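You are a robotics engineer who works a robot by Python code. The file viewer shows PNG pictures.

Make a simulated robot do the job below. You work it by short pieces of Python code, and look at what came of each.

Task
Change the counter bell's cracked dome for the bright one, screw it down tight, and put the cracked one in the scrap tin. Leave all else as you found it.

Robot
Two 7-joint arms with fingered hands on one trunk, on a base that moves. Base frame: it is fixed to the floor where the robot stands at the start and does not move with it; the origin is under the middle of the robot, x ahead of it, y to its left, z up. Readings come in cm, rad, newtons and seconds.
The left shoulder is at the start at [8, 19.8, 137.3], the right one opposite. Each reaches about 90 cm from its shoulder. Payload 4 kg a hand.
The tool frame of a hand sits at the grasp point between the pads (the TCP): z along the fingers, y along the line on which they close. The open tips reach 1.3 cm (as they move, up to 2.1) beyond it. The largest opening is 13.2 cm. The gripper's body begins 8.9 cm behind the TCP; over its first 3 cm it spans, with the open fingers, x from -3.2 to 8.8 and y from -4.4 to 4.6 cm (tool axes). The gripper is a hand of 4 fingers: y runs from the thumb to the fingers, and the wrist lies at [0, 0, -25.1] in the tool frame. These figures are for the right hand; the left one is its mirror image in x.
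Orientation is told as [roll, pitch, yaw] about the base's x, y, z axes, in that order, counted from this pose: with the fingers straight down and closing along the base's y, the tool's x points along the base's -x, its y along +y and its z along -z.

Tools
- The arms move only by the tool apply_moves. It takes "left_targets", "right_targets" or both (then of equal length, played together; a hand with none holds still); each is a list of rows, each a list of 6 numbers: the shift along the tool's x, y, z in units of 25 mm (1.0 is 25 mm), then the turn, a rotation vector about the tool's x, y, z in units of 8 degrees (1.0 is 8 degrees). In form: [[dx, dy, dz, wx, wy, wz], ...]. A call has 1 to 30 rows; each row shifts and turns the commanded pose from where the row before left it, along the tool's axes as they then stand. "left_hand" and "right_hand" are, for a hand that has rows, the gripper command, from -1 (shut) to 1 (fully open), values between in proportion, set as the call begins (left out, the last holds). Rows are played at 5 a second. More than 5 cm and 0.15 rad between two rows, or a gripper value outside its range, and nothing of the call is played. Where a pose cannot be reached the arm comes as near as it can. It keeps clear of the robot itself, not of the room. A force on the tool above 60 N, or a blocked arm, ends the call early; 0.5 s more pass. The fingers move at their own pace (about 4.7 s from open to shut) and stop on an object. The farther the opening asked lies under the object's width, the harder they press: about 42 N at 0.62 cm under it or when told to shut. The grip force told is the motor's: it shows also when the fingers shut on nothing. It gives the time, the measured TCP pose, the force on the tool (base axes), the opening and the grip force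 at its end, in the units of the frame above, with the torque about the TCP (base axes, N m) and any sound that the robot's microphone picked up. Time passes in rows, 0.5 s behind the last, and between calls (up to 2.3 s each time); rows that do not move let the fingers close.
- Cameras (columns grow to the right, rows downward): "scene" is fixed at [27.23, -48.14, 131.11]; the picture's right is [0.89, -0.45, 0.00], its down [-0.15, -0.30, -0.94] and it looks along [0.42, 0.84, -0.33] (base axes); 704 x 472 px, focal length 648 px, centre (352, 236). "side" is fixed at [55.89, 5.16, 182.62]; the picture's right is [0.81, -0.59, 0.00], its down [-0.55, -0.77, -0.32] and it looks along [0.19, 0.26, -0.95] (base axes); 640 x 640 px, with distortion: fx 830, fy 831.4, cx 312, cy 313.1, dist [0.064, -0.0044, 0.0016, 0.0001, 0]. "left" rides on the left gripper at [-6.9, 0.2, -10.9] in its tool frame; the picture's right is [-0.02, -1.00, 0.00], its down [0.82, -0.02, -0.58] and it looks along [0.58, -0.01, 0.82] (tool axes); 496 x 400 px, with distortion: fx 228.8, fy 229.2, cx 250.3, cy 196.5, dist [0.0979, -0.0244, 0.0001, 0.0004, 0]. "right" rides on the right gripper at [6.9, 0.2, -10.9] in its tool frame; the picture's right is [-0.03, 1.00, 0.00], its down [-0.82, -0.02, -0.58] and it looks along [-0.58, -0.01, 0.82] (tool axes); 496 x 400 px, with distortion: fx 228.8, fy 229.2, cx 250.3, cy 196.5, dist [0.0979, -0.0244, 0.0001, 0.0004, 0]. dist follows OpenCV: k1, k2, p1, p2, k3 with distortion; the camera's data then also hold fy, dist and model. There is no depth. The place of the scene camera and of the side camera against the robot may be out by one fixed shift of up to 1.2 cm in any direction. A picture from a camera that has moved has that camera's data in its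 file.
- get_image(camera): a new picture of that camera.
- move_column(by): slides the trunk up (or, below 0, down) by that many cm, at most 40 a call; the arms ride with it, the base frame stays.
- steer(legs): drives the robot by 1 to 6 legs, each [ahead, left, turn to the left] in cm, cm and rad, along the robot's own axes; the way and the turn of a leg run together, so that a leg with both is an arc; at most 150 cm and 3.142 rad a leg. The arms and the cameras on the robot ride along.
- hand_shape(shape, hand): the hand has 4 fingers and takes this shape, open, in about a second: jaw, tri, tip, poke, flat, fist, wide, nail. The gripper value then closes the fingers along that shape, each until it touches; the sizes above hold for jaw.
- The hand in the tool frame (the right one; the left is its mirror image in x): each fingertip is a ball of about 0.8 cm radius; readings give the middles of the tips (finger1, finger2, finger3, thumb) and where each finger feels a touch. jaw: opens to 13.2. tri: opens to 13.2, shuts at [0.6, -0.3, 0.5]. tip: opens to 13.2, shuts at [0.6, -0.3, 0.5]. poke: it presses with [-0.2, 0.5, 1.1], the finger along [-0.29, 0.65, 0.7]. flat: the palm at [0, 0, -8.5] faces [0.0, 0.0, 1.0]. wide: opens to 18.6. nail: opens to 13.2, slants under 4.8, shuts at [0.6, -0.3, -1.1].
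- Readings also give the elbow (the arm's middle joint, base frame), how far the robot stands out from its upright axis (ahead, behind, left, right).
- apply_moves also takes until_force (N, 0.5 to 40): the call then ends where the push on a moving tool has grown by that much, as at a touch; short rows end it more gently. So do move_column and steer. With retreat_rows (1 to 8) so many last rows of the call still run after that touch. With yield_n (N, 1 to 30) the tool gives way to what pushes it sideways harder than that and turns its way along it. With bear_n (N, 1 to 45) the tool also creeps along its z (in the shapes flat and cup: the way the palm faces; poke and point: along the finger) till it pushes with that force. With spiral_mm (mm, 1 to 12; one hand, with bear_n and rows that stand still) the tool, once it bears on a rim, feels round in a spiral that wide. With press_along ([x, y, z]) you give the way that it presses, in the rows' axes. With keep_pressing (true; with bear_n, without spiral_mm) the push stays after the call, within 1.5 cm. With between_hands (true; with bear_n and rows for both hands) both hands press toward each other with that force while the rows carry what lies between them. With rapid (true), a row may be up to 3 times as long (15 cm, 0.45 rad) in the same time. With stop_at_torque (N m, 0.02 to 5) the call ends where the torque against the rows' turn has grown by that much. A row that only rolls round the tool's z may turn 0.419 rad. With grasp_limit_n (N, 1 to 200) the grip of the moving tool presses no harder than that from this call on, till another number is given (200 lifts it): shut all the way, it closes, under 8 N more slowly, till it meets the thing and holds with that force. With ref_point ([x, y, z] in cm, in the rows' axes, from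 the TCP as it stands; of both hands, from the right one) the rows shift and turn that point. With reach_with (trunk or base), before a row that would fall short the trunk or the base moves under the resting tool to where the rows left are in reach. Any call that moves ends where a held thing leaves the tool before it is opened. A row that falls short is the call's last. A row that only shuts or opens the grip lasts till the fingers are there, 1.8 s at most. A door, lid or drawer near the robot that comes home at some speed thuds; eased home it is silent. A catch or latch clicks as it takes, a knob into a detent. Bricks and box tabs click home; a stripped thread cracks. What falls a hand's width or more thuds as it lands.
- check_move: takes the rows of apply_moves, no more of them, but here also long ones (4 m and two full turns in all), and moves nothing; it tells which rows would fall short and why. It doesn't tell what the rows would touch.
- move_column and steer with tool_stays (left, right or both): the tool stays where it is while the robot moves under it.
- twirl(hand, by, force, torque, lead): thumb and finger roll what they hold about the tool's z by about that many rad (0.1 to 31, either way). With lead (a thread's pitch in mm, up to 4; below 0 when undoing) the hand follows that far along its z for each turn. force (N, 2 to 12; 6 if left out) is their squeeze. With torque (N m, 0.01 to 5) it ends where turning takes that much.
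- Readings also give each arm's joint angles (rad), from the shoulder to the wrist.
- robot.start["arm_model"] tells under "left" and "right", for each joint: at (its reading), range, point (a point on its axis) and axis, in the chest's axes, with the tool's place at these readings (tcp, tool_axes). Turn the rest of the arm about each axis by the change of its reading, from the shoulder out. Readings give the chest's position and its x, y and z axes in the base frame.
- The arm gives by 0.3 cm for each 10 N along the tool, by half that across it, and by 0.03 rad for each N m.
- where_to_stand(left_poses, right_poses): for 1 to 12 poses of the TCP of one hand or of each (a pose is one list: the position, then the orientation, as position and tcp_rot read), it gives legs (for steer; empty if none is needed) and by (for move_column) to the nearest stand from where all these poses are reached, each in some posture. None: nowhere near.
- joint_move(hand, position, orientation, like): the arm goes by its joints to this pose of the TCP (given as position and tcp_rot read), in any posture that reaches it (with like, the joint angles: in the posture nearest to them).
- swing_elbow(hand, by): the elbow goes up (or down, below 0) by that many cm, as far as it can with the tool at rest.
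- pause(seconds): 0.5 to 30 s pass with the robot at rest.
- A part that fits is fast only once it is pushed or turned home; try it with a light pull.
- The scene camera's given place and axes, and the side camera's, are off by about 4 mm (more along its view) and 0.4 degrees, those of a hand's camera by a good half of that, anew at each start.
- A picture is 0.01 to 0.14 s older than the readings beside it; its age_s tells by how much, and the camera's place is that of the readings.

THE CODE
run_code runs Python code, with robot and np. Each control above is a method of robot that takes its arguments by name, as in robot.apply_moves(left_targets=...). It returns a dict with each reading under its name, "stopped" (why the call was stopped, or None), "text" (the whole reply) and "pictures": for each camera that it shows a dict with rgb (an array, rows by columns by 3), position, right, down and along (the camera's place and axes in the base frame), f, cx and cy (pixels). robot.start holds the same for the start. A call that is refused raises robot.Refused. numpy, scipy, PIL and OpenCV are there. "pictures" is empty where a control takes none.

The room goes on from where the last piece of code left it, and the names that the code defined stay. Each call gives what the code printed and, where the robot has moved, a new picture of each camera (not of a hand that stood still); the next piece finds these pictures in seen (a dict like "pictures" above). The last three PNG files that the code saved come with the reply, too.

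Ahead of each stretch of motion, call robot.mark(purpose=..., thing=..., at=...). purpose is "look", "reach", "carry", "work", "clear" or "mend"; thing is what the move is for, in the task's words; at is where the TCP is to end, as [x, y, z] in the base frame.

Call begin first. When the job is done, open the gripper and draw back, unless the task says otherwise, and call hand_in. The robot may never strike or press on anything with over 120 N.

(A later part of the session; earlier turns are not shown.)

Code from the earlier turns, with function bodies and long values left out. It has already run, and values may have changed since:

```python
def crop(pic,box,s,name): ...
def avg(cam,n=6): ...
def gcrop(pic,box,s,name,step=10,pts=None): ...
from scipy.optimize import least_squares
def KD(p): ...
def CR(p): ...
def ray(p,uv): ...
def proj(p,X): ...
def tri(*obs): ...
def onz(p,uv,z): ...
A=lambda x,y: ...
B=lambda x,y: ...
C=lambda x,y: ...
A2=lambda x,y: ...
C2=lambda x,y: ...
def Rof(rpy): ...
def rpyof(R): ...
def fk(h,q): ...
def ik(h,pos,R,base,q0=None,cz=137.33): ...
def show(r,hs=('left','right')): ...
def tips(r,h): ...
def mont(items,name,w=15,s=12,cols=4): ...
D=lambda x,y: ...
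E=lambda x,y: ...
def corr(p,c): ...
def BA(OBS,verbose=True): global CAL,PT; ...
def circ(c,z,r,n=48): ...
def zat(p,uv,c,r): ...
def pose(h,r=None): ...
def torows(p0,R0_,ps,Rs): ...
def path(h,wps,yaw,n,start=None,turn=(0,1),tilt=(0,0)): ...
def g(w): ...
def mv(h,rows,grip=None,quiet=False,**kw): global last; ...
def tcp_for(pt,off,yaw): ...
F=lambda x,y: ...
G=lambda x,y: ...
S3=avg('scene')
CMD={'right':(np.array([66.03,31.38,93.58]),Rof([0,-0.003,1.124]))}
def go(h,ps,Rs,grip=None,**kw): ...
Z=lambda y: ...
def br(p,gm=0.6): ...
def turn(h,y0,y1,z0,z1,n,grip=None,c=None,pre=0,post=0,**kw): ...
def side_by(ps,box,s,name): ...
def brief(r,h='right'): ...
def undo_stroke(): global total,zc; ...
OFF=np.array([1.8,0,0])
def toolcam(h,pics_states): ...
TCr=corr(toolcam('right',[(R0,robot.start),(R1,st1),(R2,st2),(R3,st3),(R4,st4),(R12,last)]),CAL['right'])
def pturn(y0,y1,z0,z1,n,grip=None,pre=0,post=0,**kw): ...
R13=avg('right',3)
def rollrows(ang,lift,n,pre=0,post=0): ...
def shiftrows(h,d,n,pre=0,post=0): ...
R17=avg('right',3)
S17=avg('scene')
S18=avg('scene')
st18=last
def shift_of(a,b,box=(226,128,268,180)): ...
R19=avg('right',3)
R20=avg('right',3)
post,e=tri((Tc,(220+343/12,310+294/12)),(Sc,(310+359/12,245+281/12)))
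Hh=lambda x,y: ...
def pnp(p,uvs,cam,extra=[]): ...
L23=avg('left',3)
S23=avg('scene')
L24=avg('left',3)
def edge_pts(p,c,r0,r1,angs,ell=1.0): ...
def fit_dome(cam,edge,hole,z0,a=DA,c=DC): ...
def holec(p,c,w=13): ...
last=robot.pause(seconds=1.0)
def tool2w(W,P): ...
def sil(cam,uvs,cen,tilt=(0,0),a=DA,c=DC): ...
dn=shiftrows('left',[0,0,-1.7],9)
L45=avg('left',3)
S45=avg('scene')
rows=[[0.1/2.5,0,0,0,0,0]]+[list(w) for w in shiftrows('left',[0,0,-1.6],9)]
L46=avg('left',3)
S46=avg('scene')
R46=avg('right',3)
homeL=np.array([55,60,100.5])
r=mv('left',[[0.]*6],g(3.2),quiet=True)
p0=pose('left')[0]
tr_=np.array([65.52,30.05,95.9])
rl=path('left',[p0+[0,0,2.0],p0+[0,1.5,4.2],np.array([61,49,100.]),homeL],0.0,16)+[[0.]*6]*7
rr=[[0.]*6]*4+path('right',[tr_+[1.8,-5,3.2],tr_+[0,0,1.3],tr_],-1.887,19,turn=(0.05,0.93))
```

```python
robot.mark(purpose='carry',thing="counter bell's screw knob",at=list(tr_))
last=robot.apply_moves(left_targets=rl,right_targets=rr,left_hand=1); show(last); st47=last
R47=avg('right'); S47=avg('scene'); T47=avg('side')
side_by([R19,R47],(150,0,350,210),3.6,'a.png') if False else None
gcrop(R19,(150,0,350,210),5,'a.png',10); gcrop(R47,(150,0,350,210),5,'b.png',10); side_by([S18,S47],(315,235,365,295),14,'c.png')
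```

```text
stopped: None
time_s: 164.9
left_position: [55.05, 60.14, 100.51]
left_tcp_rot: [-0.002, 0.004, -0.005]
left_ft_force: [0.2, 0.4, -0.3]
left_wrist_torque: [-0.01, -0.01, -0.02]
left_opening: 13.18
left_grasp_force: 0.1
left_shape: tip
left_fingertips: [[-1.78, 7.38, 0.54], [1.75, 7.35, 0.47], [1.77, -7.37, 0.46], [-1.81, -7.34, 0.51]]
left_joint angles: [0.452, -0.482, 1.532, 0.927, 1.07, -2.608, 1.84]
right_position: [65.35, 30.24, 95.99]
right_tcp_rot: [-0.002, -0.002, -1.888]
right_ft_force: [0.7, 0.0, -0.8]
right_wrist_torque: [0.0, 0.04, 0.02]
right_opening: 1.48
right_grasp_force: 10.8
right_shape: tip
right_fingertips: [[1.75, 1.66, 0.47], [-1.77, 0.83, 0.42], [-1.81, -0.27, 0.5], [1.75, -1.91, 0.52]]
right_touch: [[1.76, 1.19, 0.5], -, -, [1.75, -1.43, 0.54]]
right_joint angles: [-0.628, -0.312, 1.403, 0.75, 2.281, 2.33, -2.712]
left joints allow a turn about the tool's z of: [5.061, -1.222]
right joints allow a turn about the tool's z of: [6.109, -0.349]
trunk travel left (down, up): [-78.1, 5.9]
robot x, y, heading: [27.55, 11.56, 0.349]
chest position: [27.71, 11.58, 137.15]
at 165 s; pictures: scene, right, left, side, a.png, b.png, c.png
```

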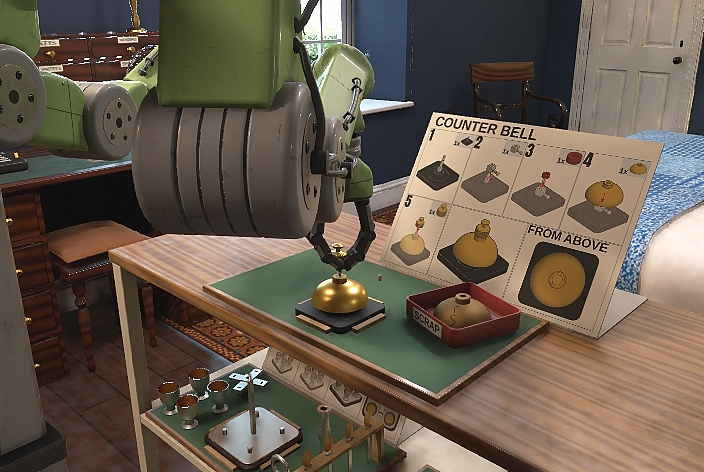

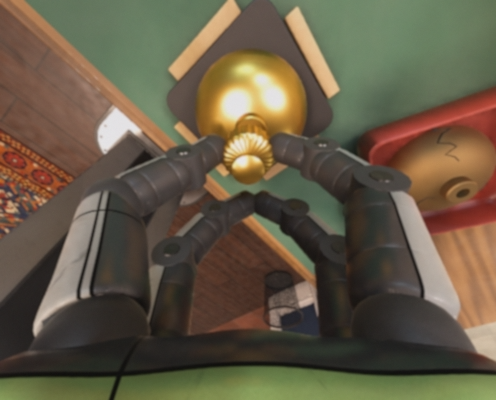

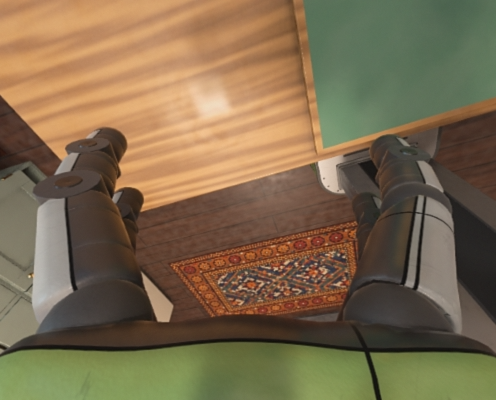

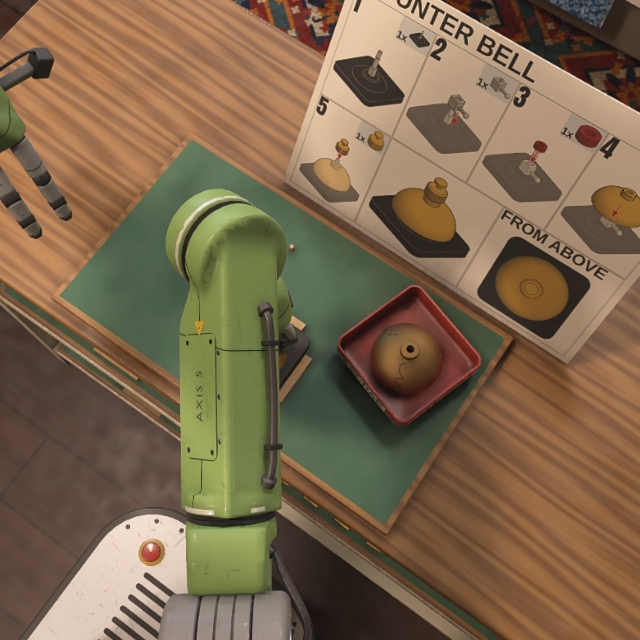

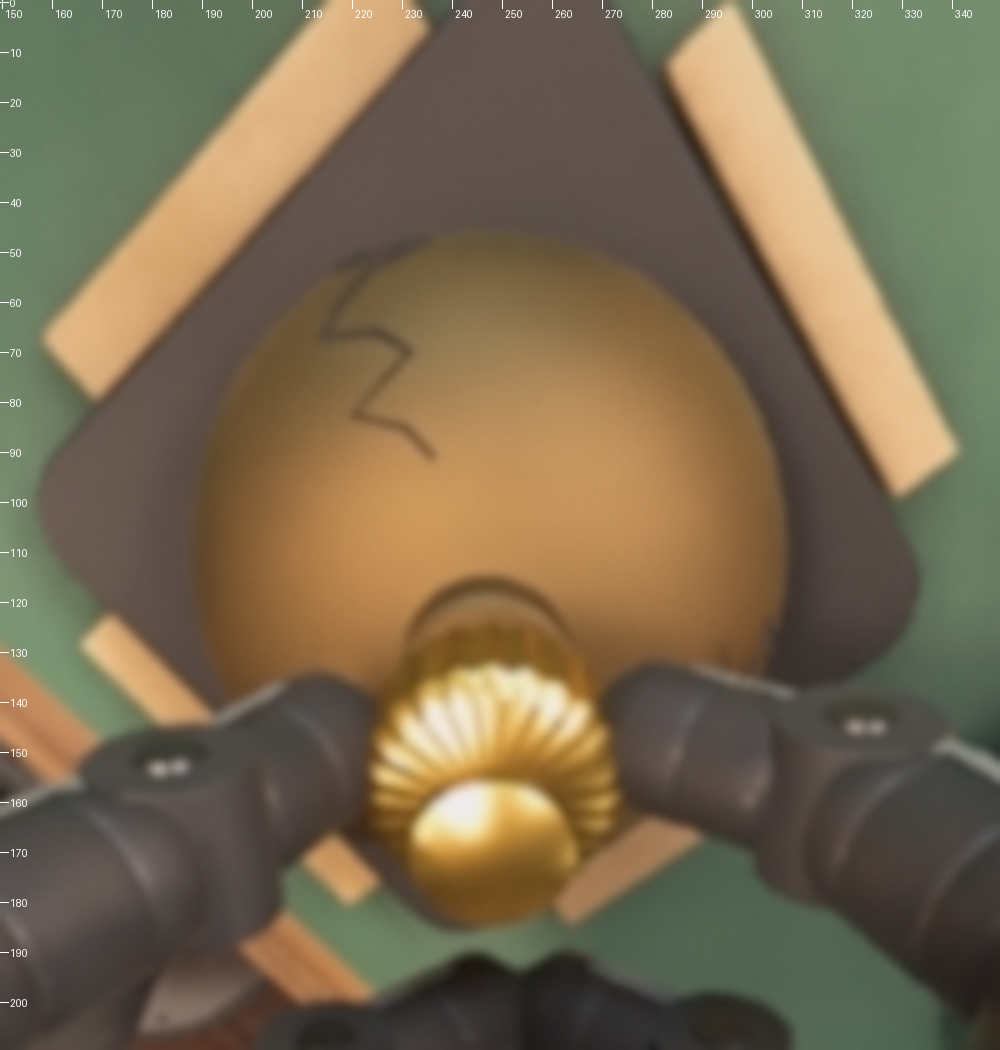

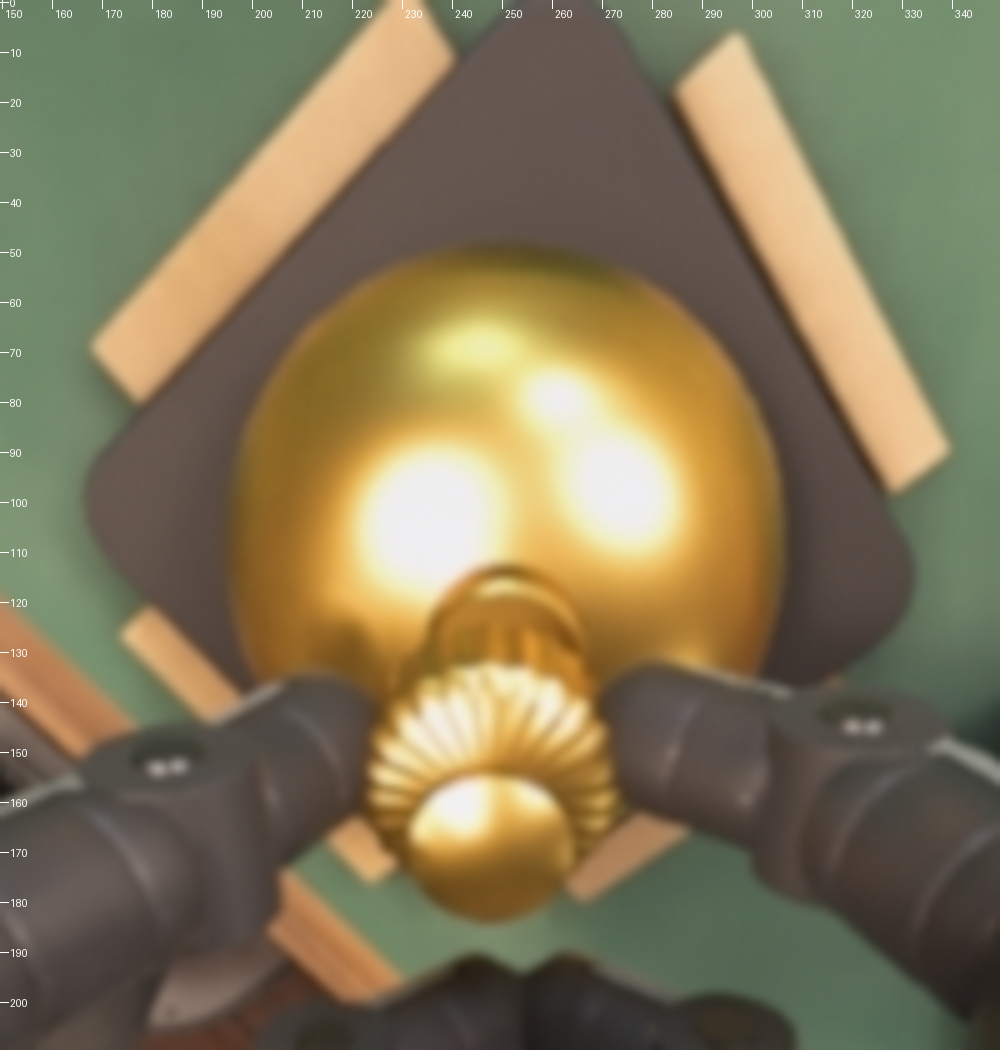

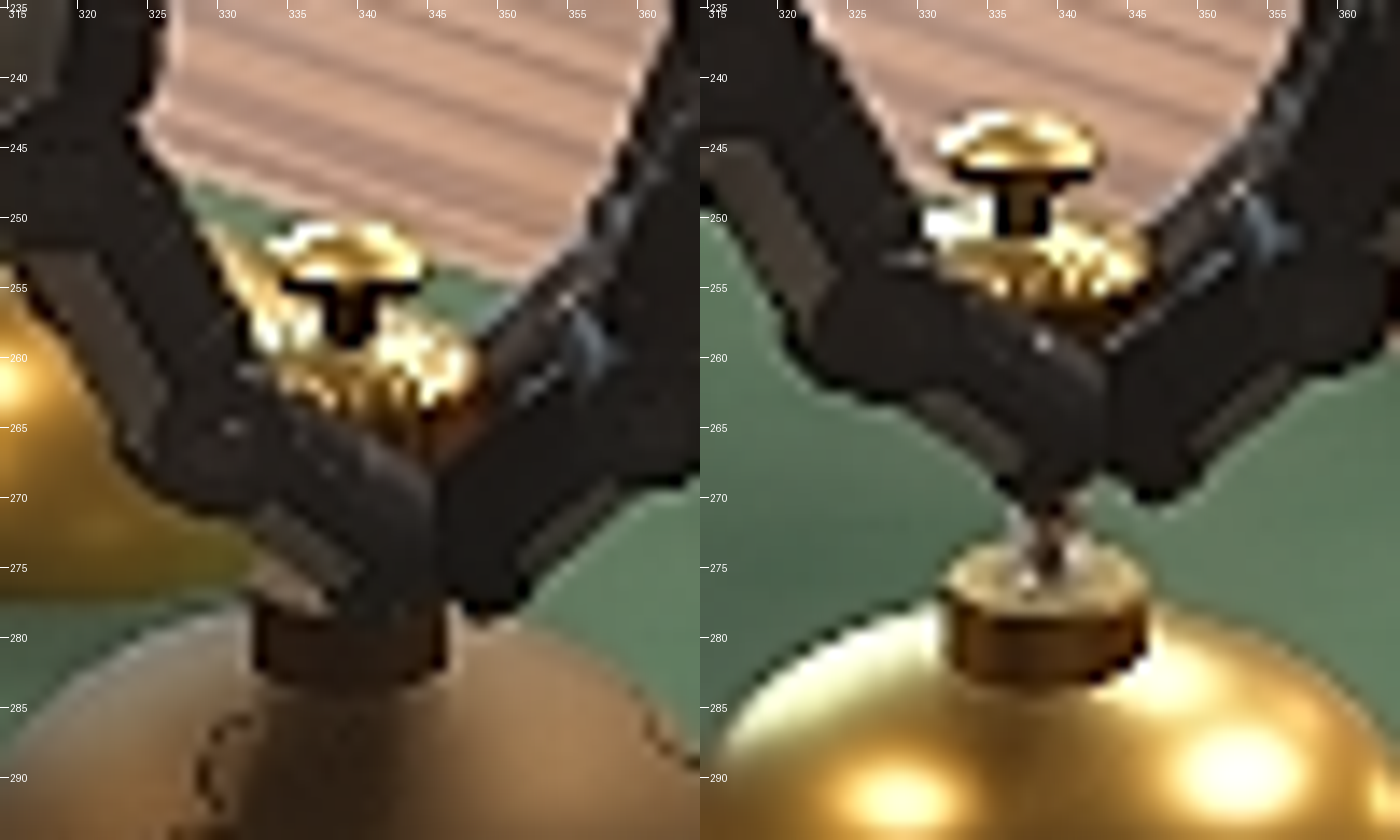

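```python
u19=[(41,340),(98,403),(432,30),(666,69),(731,0),(961,450),(897,500),(80,644),(111,612),(351,907),(570,925)]
u47=[(90,347),(141,405),(457,61),(675,92),(738,29),(952,449),(894,495),(119,634),(150,604),(372,885),(583,903)]
def rw(st):
    p,R=pose('right',st); W=dict(TCr); W['position']=p+R@TCr['position']; W['right'],W['down'],W['along']=CR(TCr)@R.T; return W
W19=rw(st18); X=np.array([onz(W19,Hh(*u),87.017) for u in u19]); U=np.array([Hh(*u) for u in u47]); W=rw(st47)
s=least_squares(lambda c:np.r_[(proj(corr(W,c),X)-U).ravel()/.3,c[3:]/.002],np.zeros(6)); print(s.x,np.abs(s.fun).max()); W47=corr(W,s.x)
def t2w(W,P): return W['position']+CR(W).T@(CR(TCr)@(np.array(P)-TCr['position']))
kb=[1.58,-0.06,1.1]; dlt=t2w(W19,kb)-t2w(W47,kb); print('to old pose',dlt, 'in tool',pose('right')[1].T@dlt)
for nm,Wx,pts_ in (('19',W19,[(489,574),(36,497),(921,590)]),('47',W47,[(506,564),(83,490),(915,580)])):
    print(nm,onz(Wx,Hh(*pts_[0]),91.65),onz(Wx,Hh(*pts_[1]),87.5),onz(Wx,Hh(*pts_[2]),87.5))
print('knob bottom front',onz(TCr,(247.7,125.0),1.1),'top front',onz(TCr,(248,132.5),-0.2),'button',onz(TCr,(248.1,169.6),-1.35),'button on thread',onz(TCr,(247.6,168.8),-1.35))
```

```text
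[-0.062 -0.02   0.071  0.    -0.     0.001] 1.7933813408869408
to old pose [ 0.171 -0.279 -1.151] in tool [-0.21   0.252  1.151]
19 [66.255 32.625 91.65 ] [59.914 34.671 87.5  ] [72.044 29.015 87.5  ]
47 [66.205 32.645 91.65 ] [59.955 34.725 87.5  ] [72.032 29.038 87.5  ]
knob bottom front [ 2.843 -0.063  1.1  ] top front [ 2.91  -0.037 -0.2  ] button [ 1.54  -0.061 -1.35 ] button on thread [ 1.583 -0.084 -1.35 ]
at 165 s; pictures: none, as the robot has not moved
```

```python
robot.mark(purpose='carry',thing="counter bell's screw knob",at=[65.53,29.99,94.3])
rows=shiftrows('right',[0.18,-0.25,-0.4],2)+shiftrows('right',[0,0,-1.8],10)
r=mv('right',rows,until_force=2.5); st48=last
R48=avg('right',3); S48=avg('scene')
side_by([R17,R48],(190,30,310,200),6,'a.png'); side_by([S17,S48],(315,235,365,295),14,'c.png')
```

```text
stopped: stopped in row 8 (right hand): the force on the tool changed by as much as was asked; the commanded pose now lies on the row's line, as far along as the tool got
time_s: 167.1
right_position: [65.63, 29.89, 94.86]
right_tcp_rot: [-0.002, -0.002, -1.888]
right_ft_force: [1.1, -0.2, 0.3]
right_wrist_torque: [0.0, 0.03, -0.03]
right_opening: 1.49
right_grasp_force: 10.8
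right_shape: tip
right_fingertips: [[1.75, 1.66, 0.47], [-1.77, 0.83, 0.42], [-1.81, -0.27, 0.5], [1.75, -1.91, 0.52]]
right_touch: [[1.66, 1.14, 0.41], -, -, [1.79, -1.38, 0.49]]
right_joint angles: [-0.62, -0.316, 1.372, 0.764, 2.304, 2.295, -2.697]
right joints allow a turn about the tool's z of: [6.109, -0.349]
trunk travel left (down, up): [-78.1, 5.9]
robot x, y, heading: [27.55, 11.56, 0.349]
chest position: [27.71, 11.58, 137.15]
stopped in row 8 (right hand): the force on the tool changed by as much as was asked; the commanded pose now lies on the row's line, as far along as the tool got
at 167 s; pictures: scene, right, side, a.png, c.png
```

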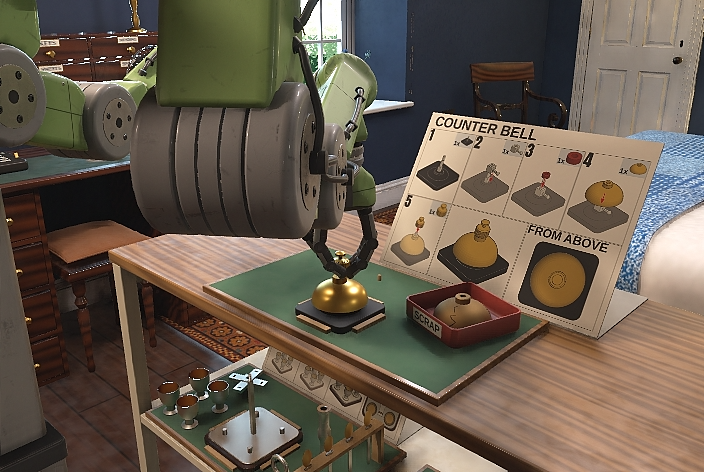

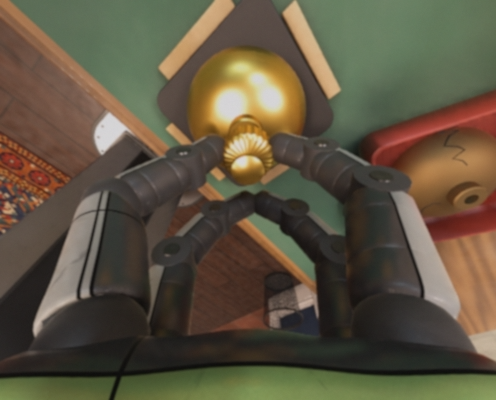

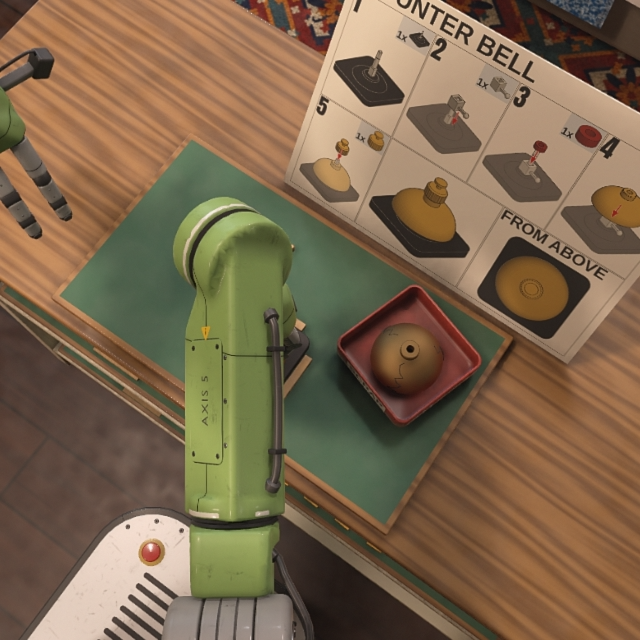

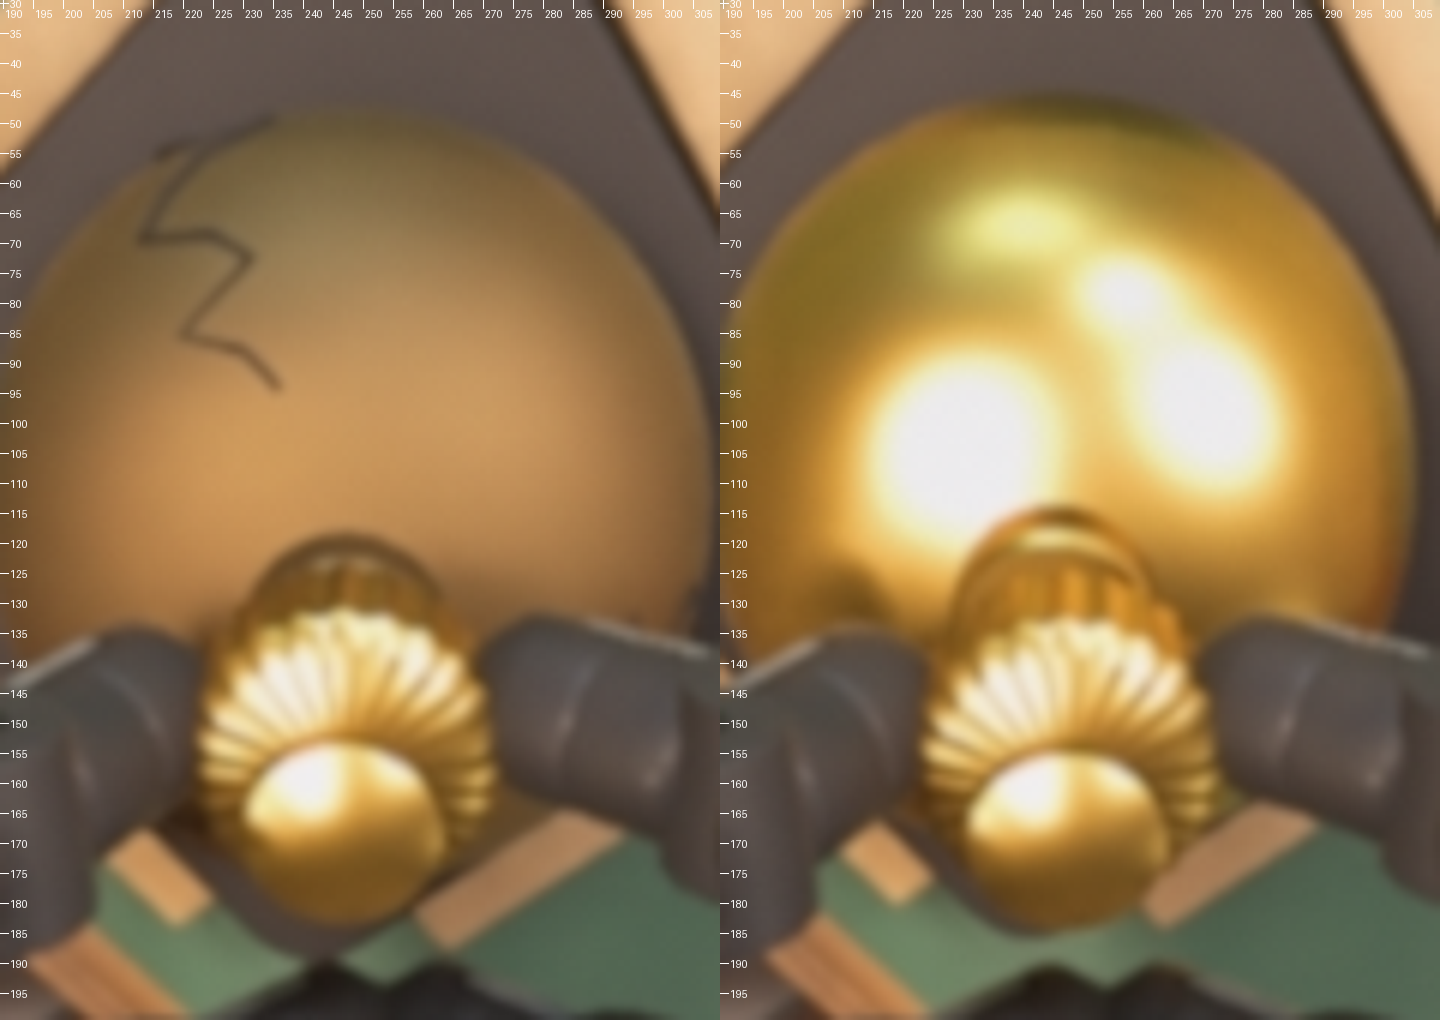

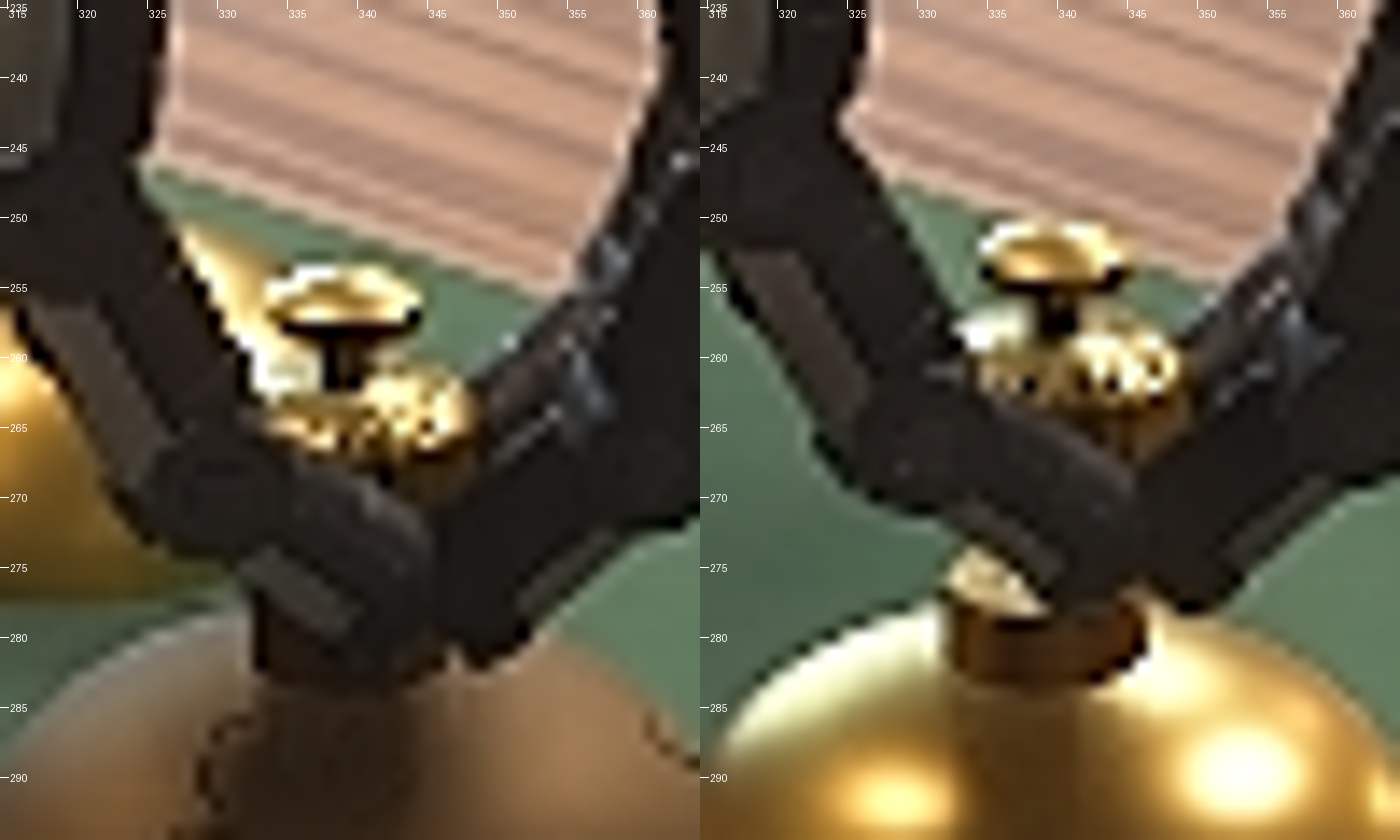

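```python
for nm,kt,hf,rise,zk in (('R12',(247.4,125.3),(248.0,116.5),0.41,-0.2),('R13',(248.6,127.8),(249.0,118.6),0.41,-0.2),('R15',(248.8,130.3),(249.3,120.0),0.41,-0.2),('R17',(247.7,131.2),(247.6,118.8),0.57,-0.2),('R19',(248.3,132.7),(247.8,114.8),1.06,-0.2),('R48',(248.1,132.7),(246.0,114.0),1.1,-0.2)):
    a=onz(TCr,kt,zk); b=onz(TCr,hf,zk+1.25+rise+0.8); print(nm,a[:2]-[1.33,0],b[:2]-[1.07,0],(b-a)[:2]+[.26,0])
side_by([R19,R48],(215,105,285,190),10,'a.png')
```

```text
R12 [ 1.921 -0.056] [ 1.868 -0.052] [-0.053  0.004]
R13 [ 1.803 -0.003] [1.752 0.002] [-0.051  0.004]
R15 [1.685 0.004] [1.675 0.017] [-0.01   0.013]
R17 [ 1.643 -0.05 ] [ 1.695 -0.08 ] [ 0.052 -0.031]
R19 [ 1.57  -0.023] [ 1.777 -0.07 ] [ 0.206 -0.047]
R48 [ 1.571 -0.032] [ 1.813 -0.175] [ 0.242 -0.143]
at 167 s; pictures: a.png
```

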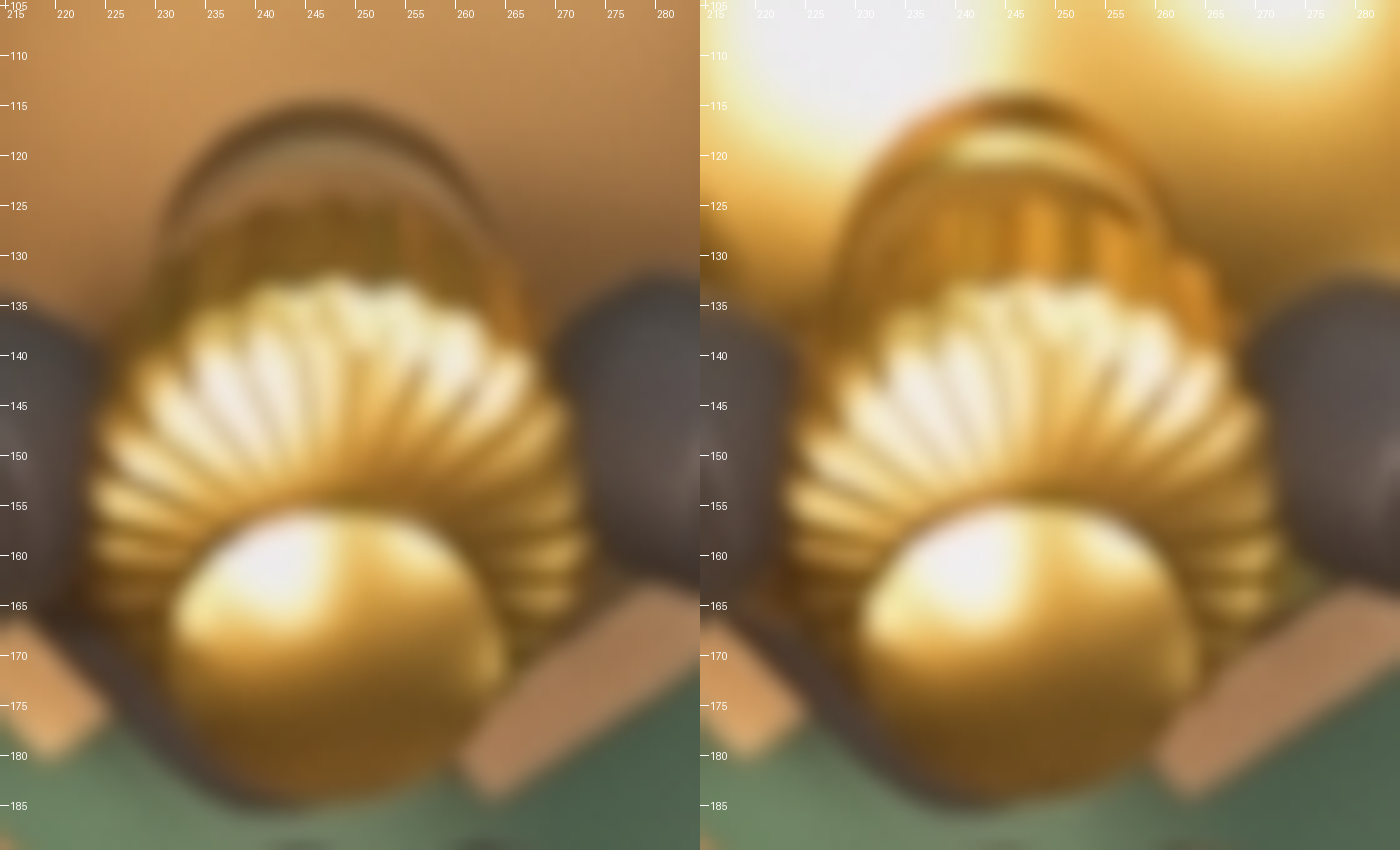

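```python
rows=[[0.13/2.5,-0.065/2.5,-0.05/2.5,0,0,0],[0.13/2.5,-0.065/2.5,0,0,0,0]]+shiftrows('right',[0,0,-1.2],8)
r=mv('right',rows,until_force=2.5); st49=last
R49=avg('right',3); S49=avg('scene')
side_by([R17,R49],(215,105,285,190),10,'a.png'); side_by([S17,S49],(315,235,365,295),14,'c.png')
```

```text
stopped: stopped in row 10 (right hand): the force on the tool changed by as much as was asked; the commanded pose now lies on the row's line, as far along as the tool got
time_s: 169.6
right_position: [65.5, 30.14, 94.13]
right_tcp_rot: [0.001, -0.002, -1.889]
right_ft_force: [1.0, 0.2, 0.6]
right_wrist_torque: [0.0, 0.0, -0.01]
right_opening: 1.49
right_grasp_force: 10.6
right_shape: tip
right_fingertips: [[1.75, 1.66, 0.47], [-1.77, 0.83, 0.42], [-1.81, -0.27, 0.5], [1.79, -1.89, 0.36]]
right_touch: [[1.79, 1.17, 0.45], -, -, [1.74, -1.37, 0.4]]
right_joint angles: [-0.625, -0.3, 1.342, 0.764, 2.32, 2.271, -2.677]
right joints allow a turn about the tool's z of: [6.109, -0.349]
trunk travel left (down, up): [-78.1, 5.9]
robot x, y, heading: [27.55, 11.56, 0.349]
chest position: [27.71, 11.56, 137.15]
stopped in row 10 (right hand): the force on the tool changed by as much as was asked; the commanded pose now lies on the row's line, as far along as the tool got
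at 170 s; pictures: scene, right, side, a.png, c.png
```

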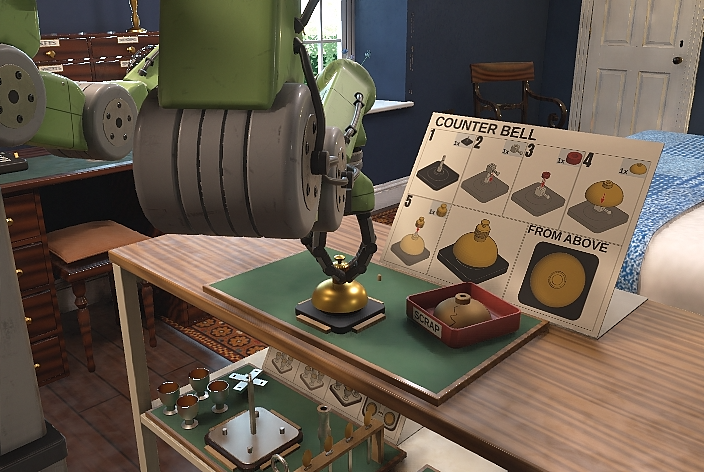

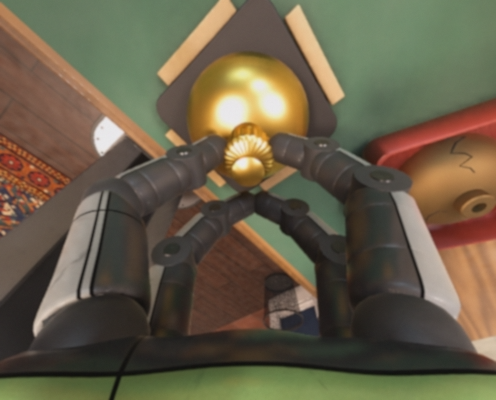

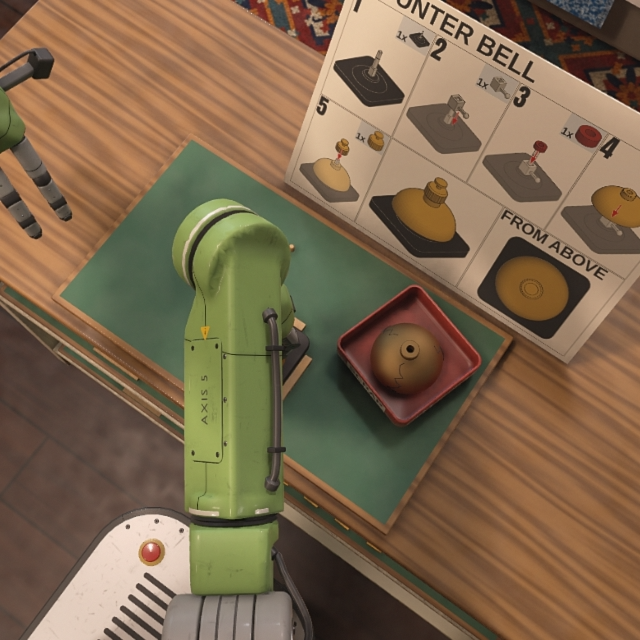

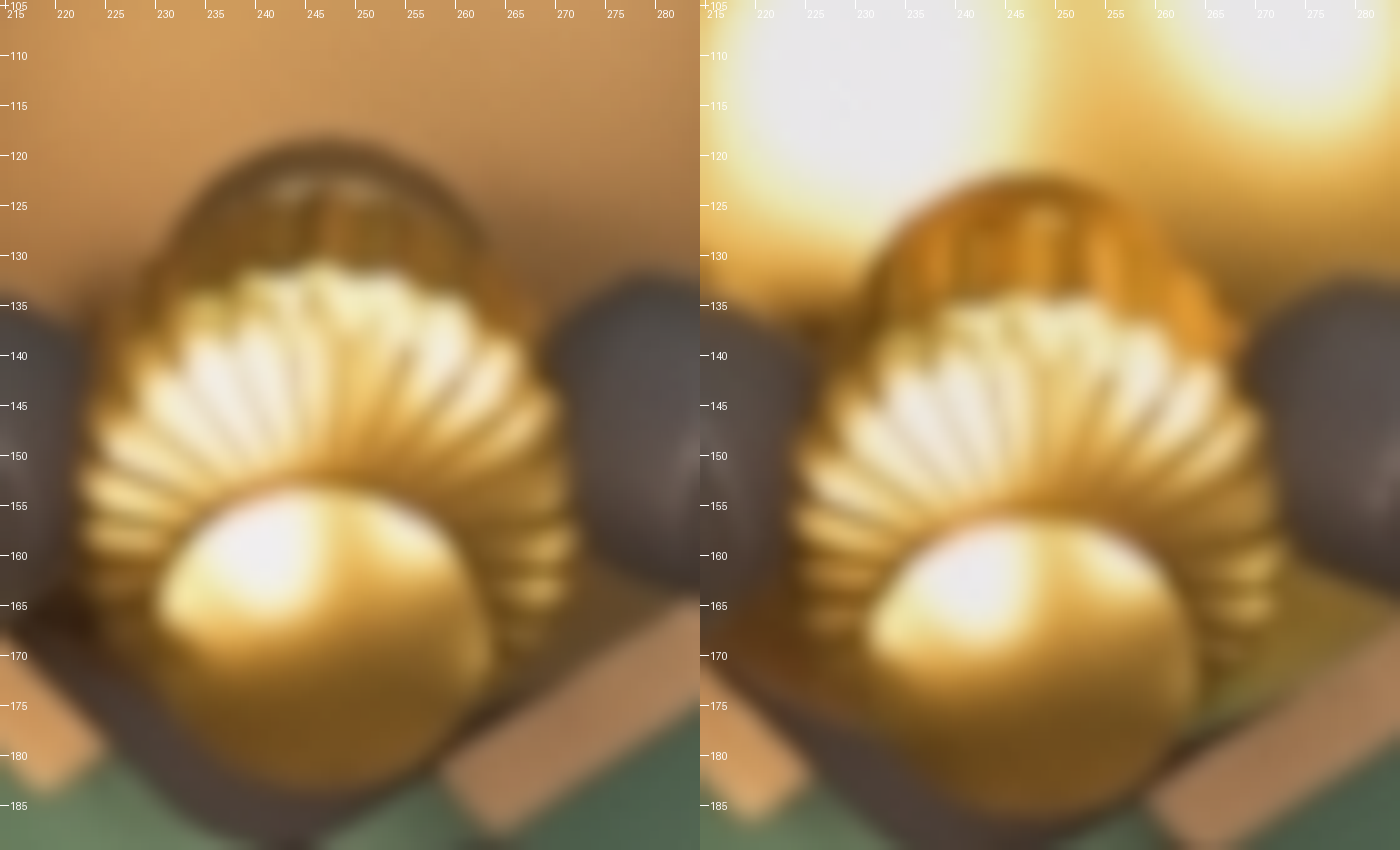

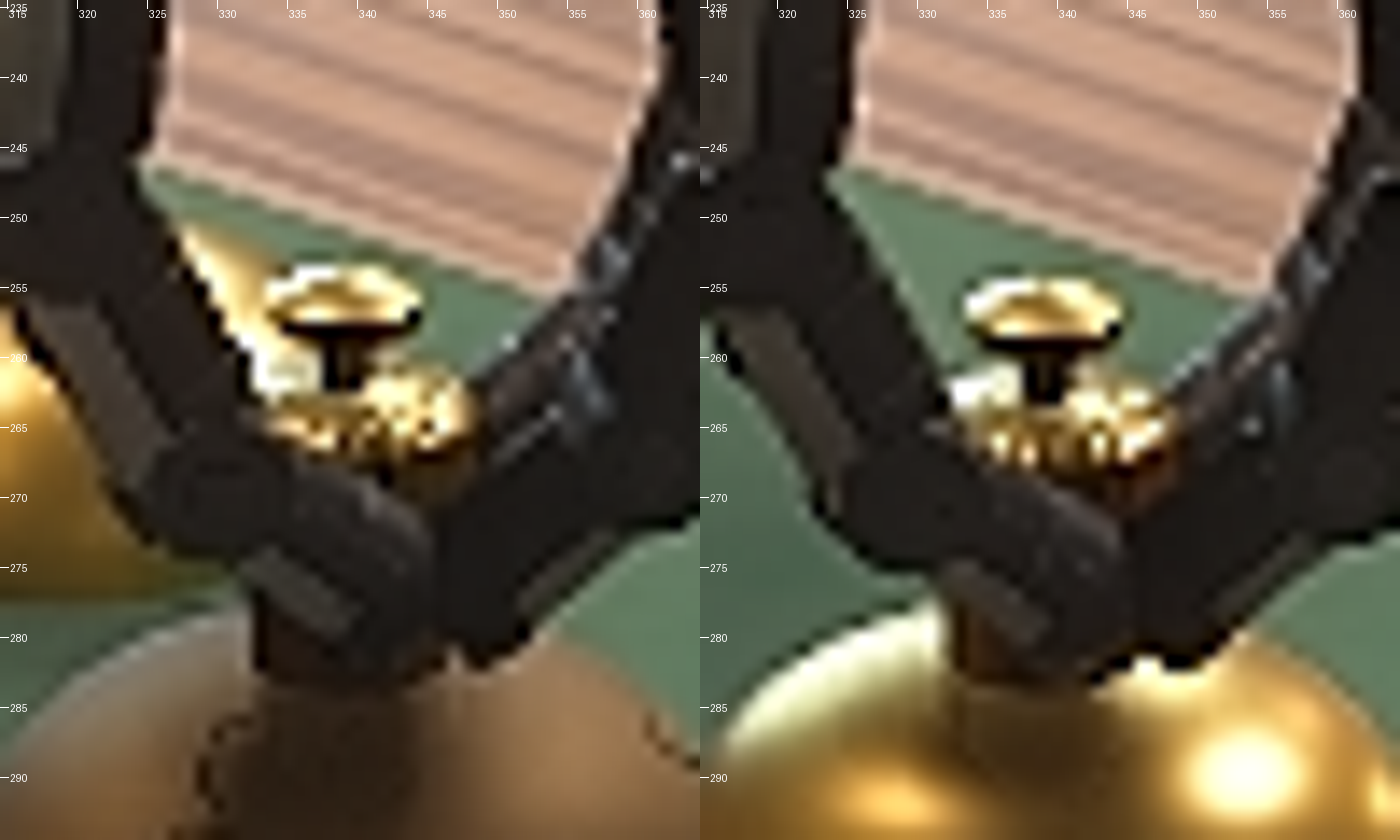

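```python
robot.mark(purpose='work',thing="counter bell's screw knob",at=list(tcp_for([*post[:2],94.0],[1.51,0,0],-1.35)))
rows=rollrows(-5.72,-0.115,30)
rows[0][2]+=0.05/2.5; rows[1][2]+=0.04/2.5
r=mv('right',rows,rapid=True,ref_point=[1.52,-0.03,0.5],stop_at_torque=0.15); on=5.72; st50=last
R50=avg('right',3); S50=avg('scene')
side_by([R49,R50],(215,105,285,190),10,'a.png'); gcrop(R50,(140,0,360,200),5,'b.png',10)
```

```text
stopped: None
time_s: 176.1
right_position: [66.37, 30.21, 94.04]
right_tcp_rot: [0.001, -0.004, -1.324]
right_ft_force: [1.2, -0.7, -1.3]
right_wrist_torque: [-0.01, -0.01, 0.04]
right_opening: 1.5
right_grasp_force: 11.4
right_shape: tip
right_fingertips: [[1.8, 1.6, 0.46], [-1.77, 0.83, 0.42], [-1.81, -0.27, 0.5], [1.84, -1.85, 0.55]]
right_touch: [[1.73, 1.13, 0.49], -, -, [1.69, -1.38, 0.46]]
right_joint angles: [-0.611, 0.136, 0.382, 1.546, 1.822, 2.88, 2.536]
right joints allow a turn about the tool's z of: [0.349, -6.109]
trunk travel left (down, up): [-78.1, 5.9]
robot x, y, heading: [27.56, 11.56, 0.349]
chest position: [27.76, 11.77, 137.36]
at 176 s; pictures: scene, right, side, a.png, b.png
```

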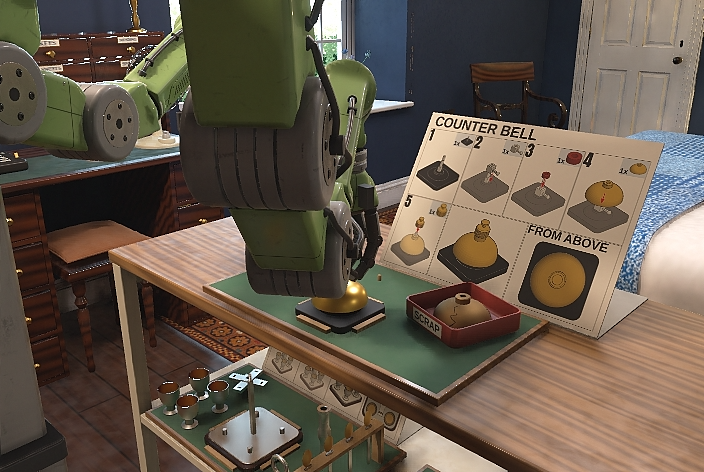

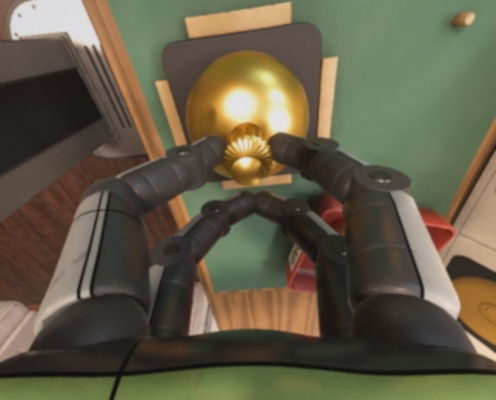

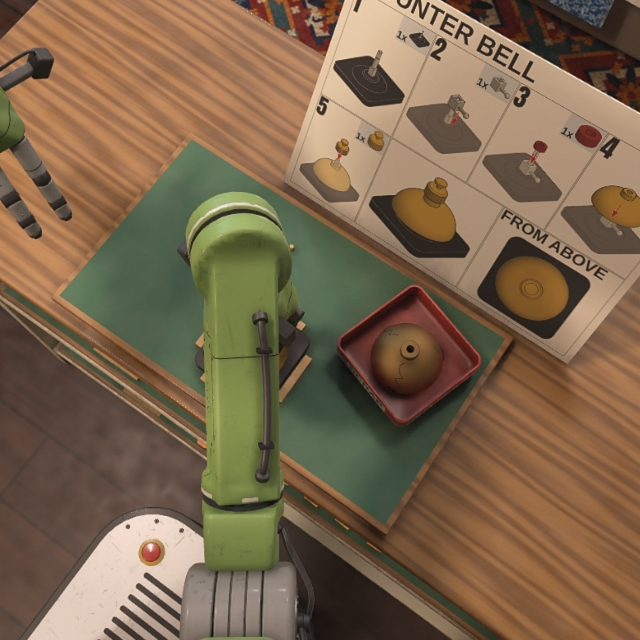

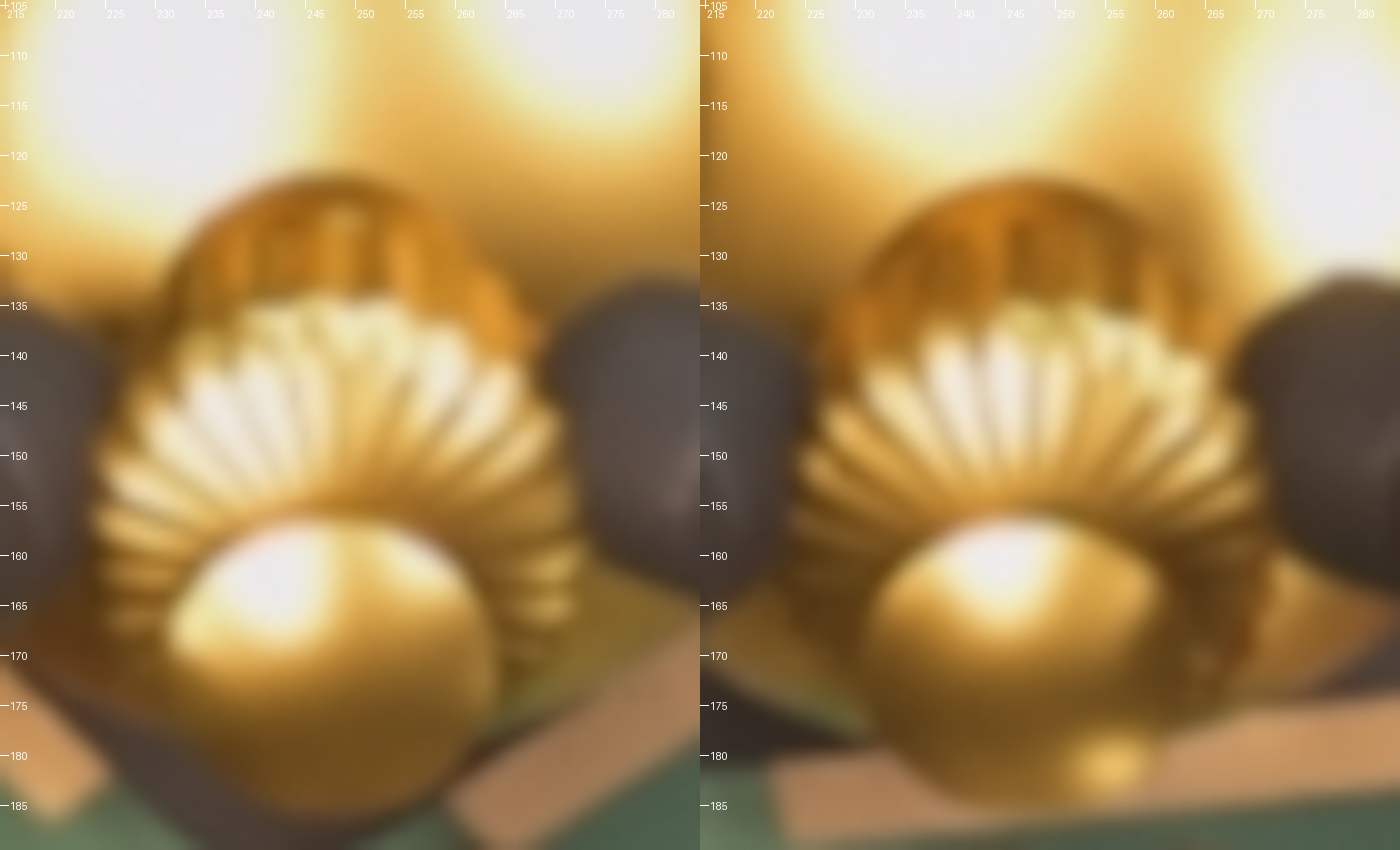

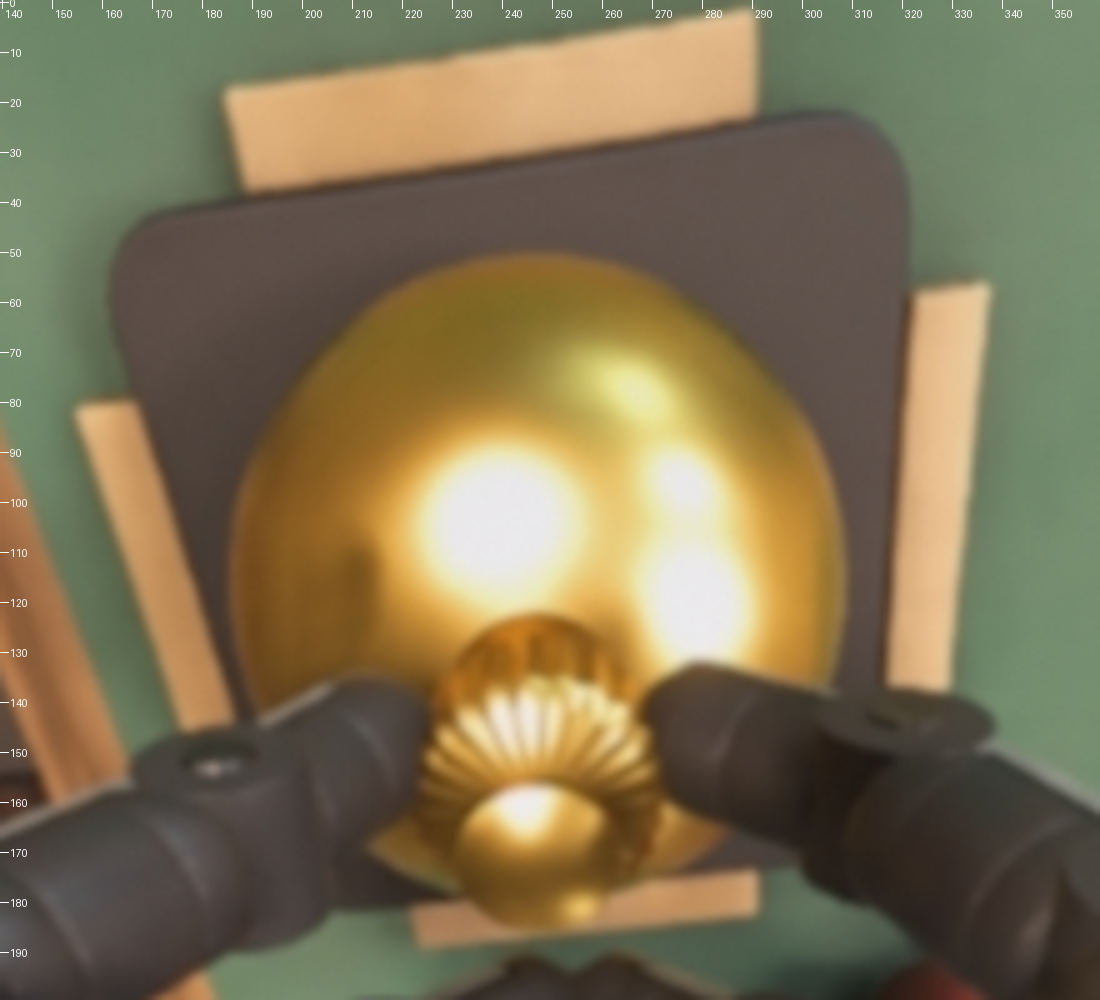

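```python
bell=np.array([66.0,31.6]); zc=94.03
CMD['right']=(tcp_for([*bell,94.0],[1.52,-0.06,0],-1.324),Z(-1.324))
def windback(y0,y1,z,x0=1.8):
    n=int(np.ceil(abs(y1-y0)/0.38))+1; v=np.ones(n); v[0]=v[-1]=.5; s=np.r_[0,0,0,0,np.cumsum(v)/v.sum()]
    ys=y0+(y1-y0)*s; z0=CMD['right'][0][2]
    robot.mark(purpose='work',thing="counter bell's screw knob",at=list(tcp_for([*bell,z],OFF,y1)))
    r=go('right',[tcp_for([*bell,z0+(z-z0)*k],[x0+(1.8-x0)*min(1,2*k),0,0],y) for k,y in zip(s,ys)],[Z(y) for y in ys],g(3.7),rapid=True,quiet=True); brief(r); return r
r=windback(-1.324,4.4,zc,1.52)
R51=avg('right',3); S51=avg('scene')
side_by([R13,R51],(205,105,295,190),8,'a.png'); side_by([S3,S49,S51],(320,245,360,300),12,'c.png')
```

```text
None position=[65.39, 29.85, 94.06] tcp_rot=[0.0, 0.0, -1.877] ft_force=[0.3, 0.7, 0.5] mean force=None wrist_torque=[0.0, 0.04, 0.04] opening=3.8 grasp_force=0.0 fingertips=[[1.82, 2.72, 0.49], [-1.8, 2.56, 0.49], [-1.87, -2.61, 0.66], [1.87, -2.67, 0.49]] []
at 182 s; pictures: scene, right, side, a.png, c.png
```

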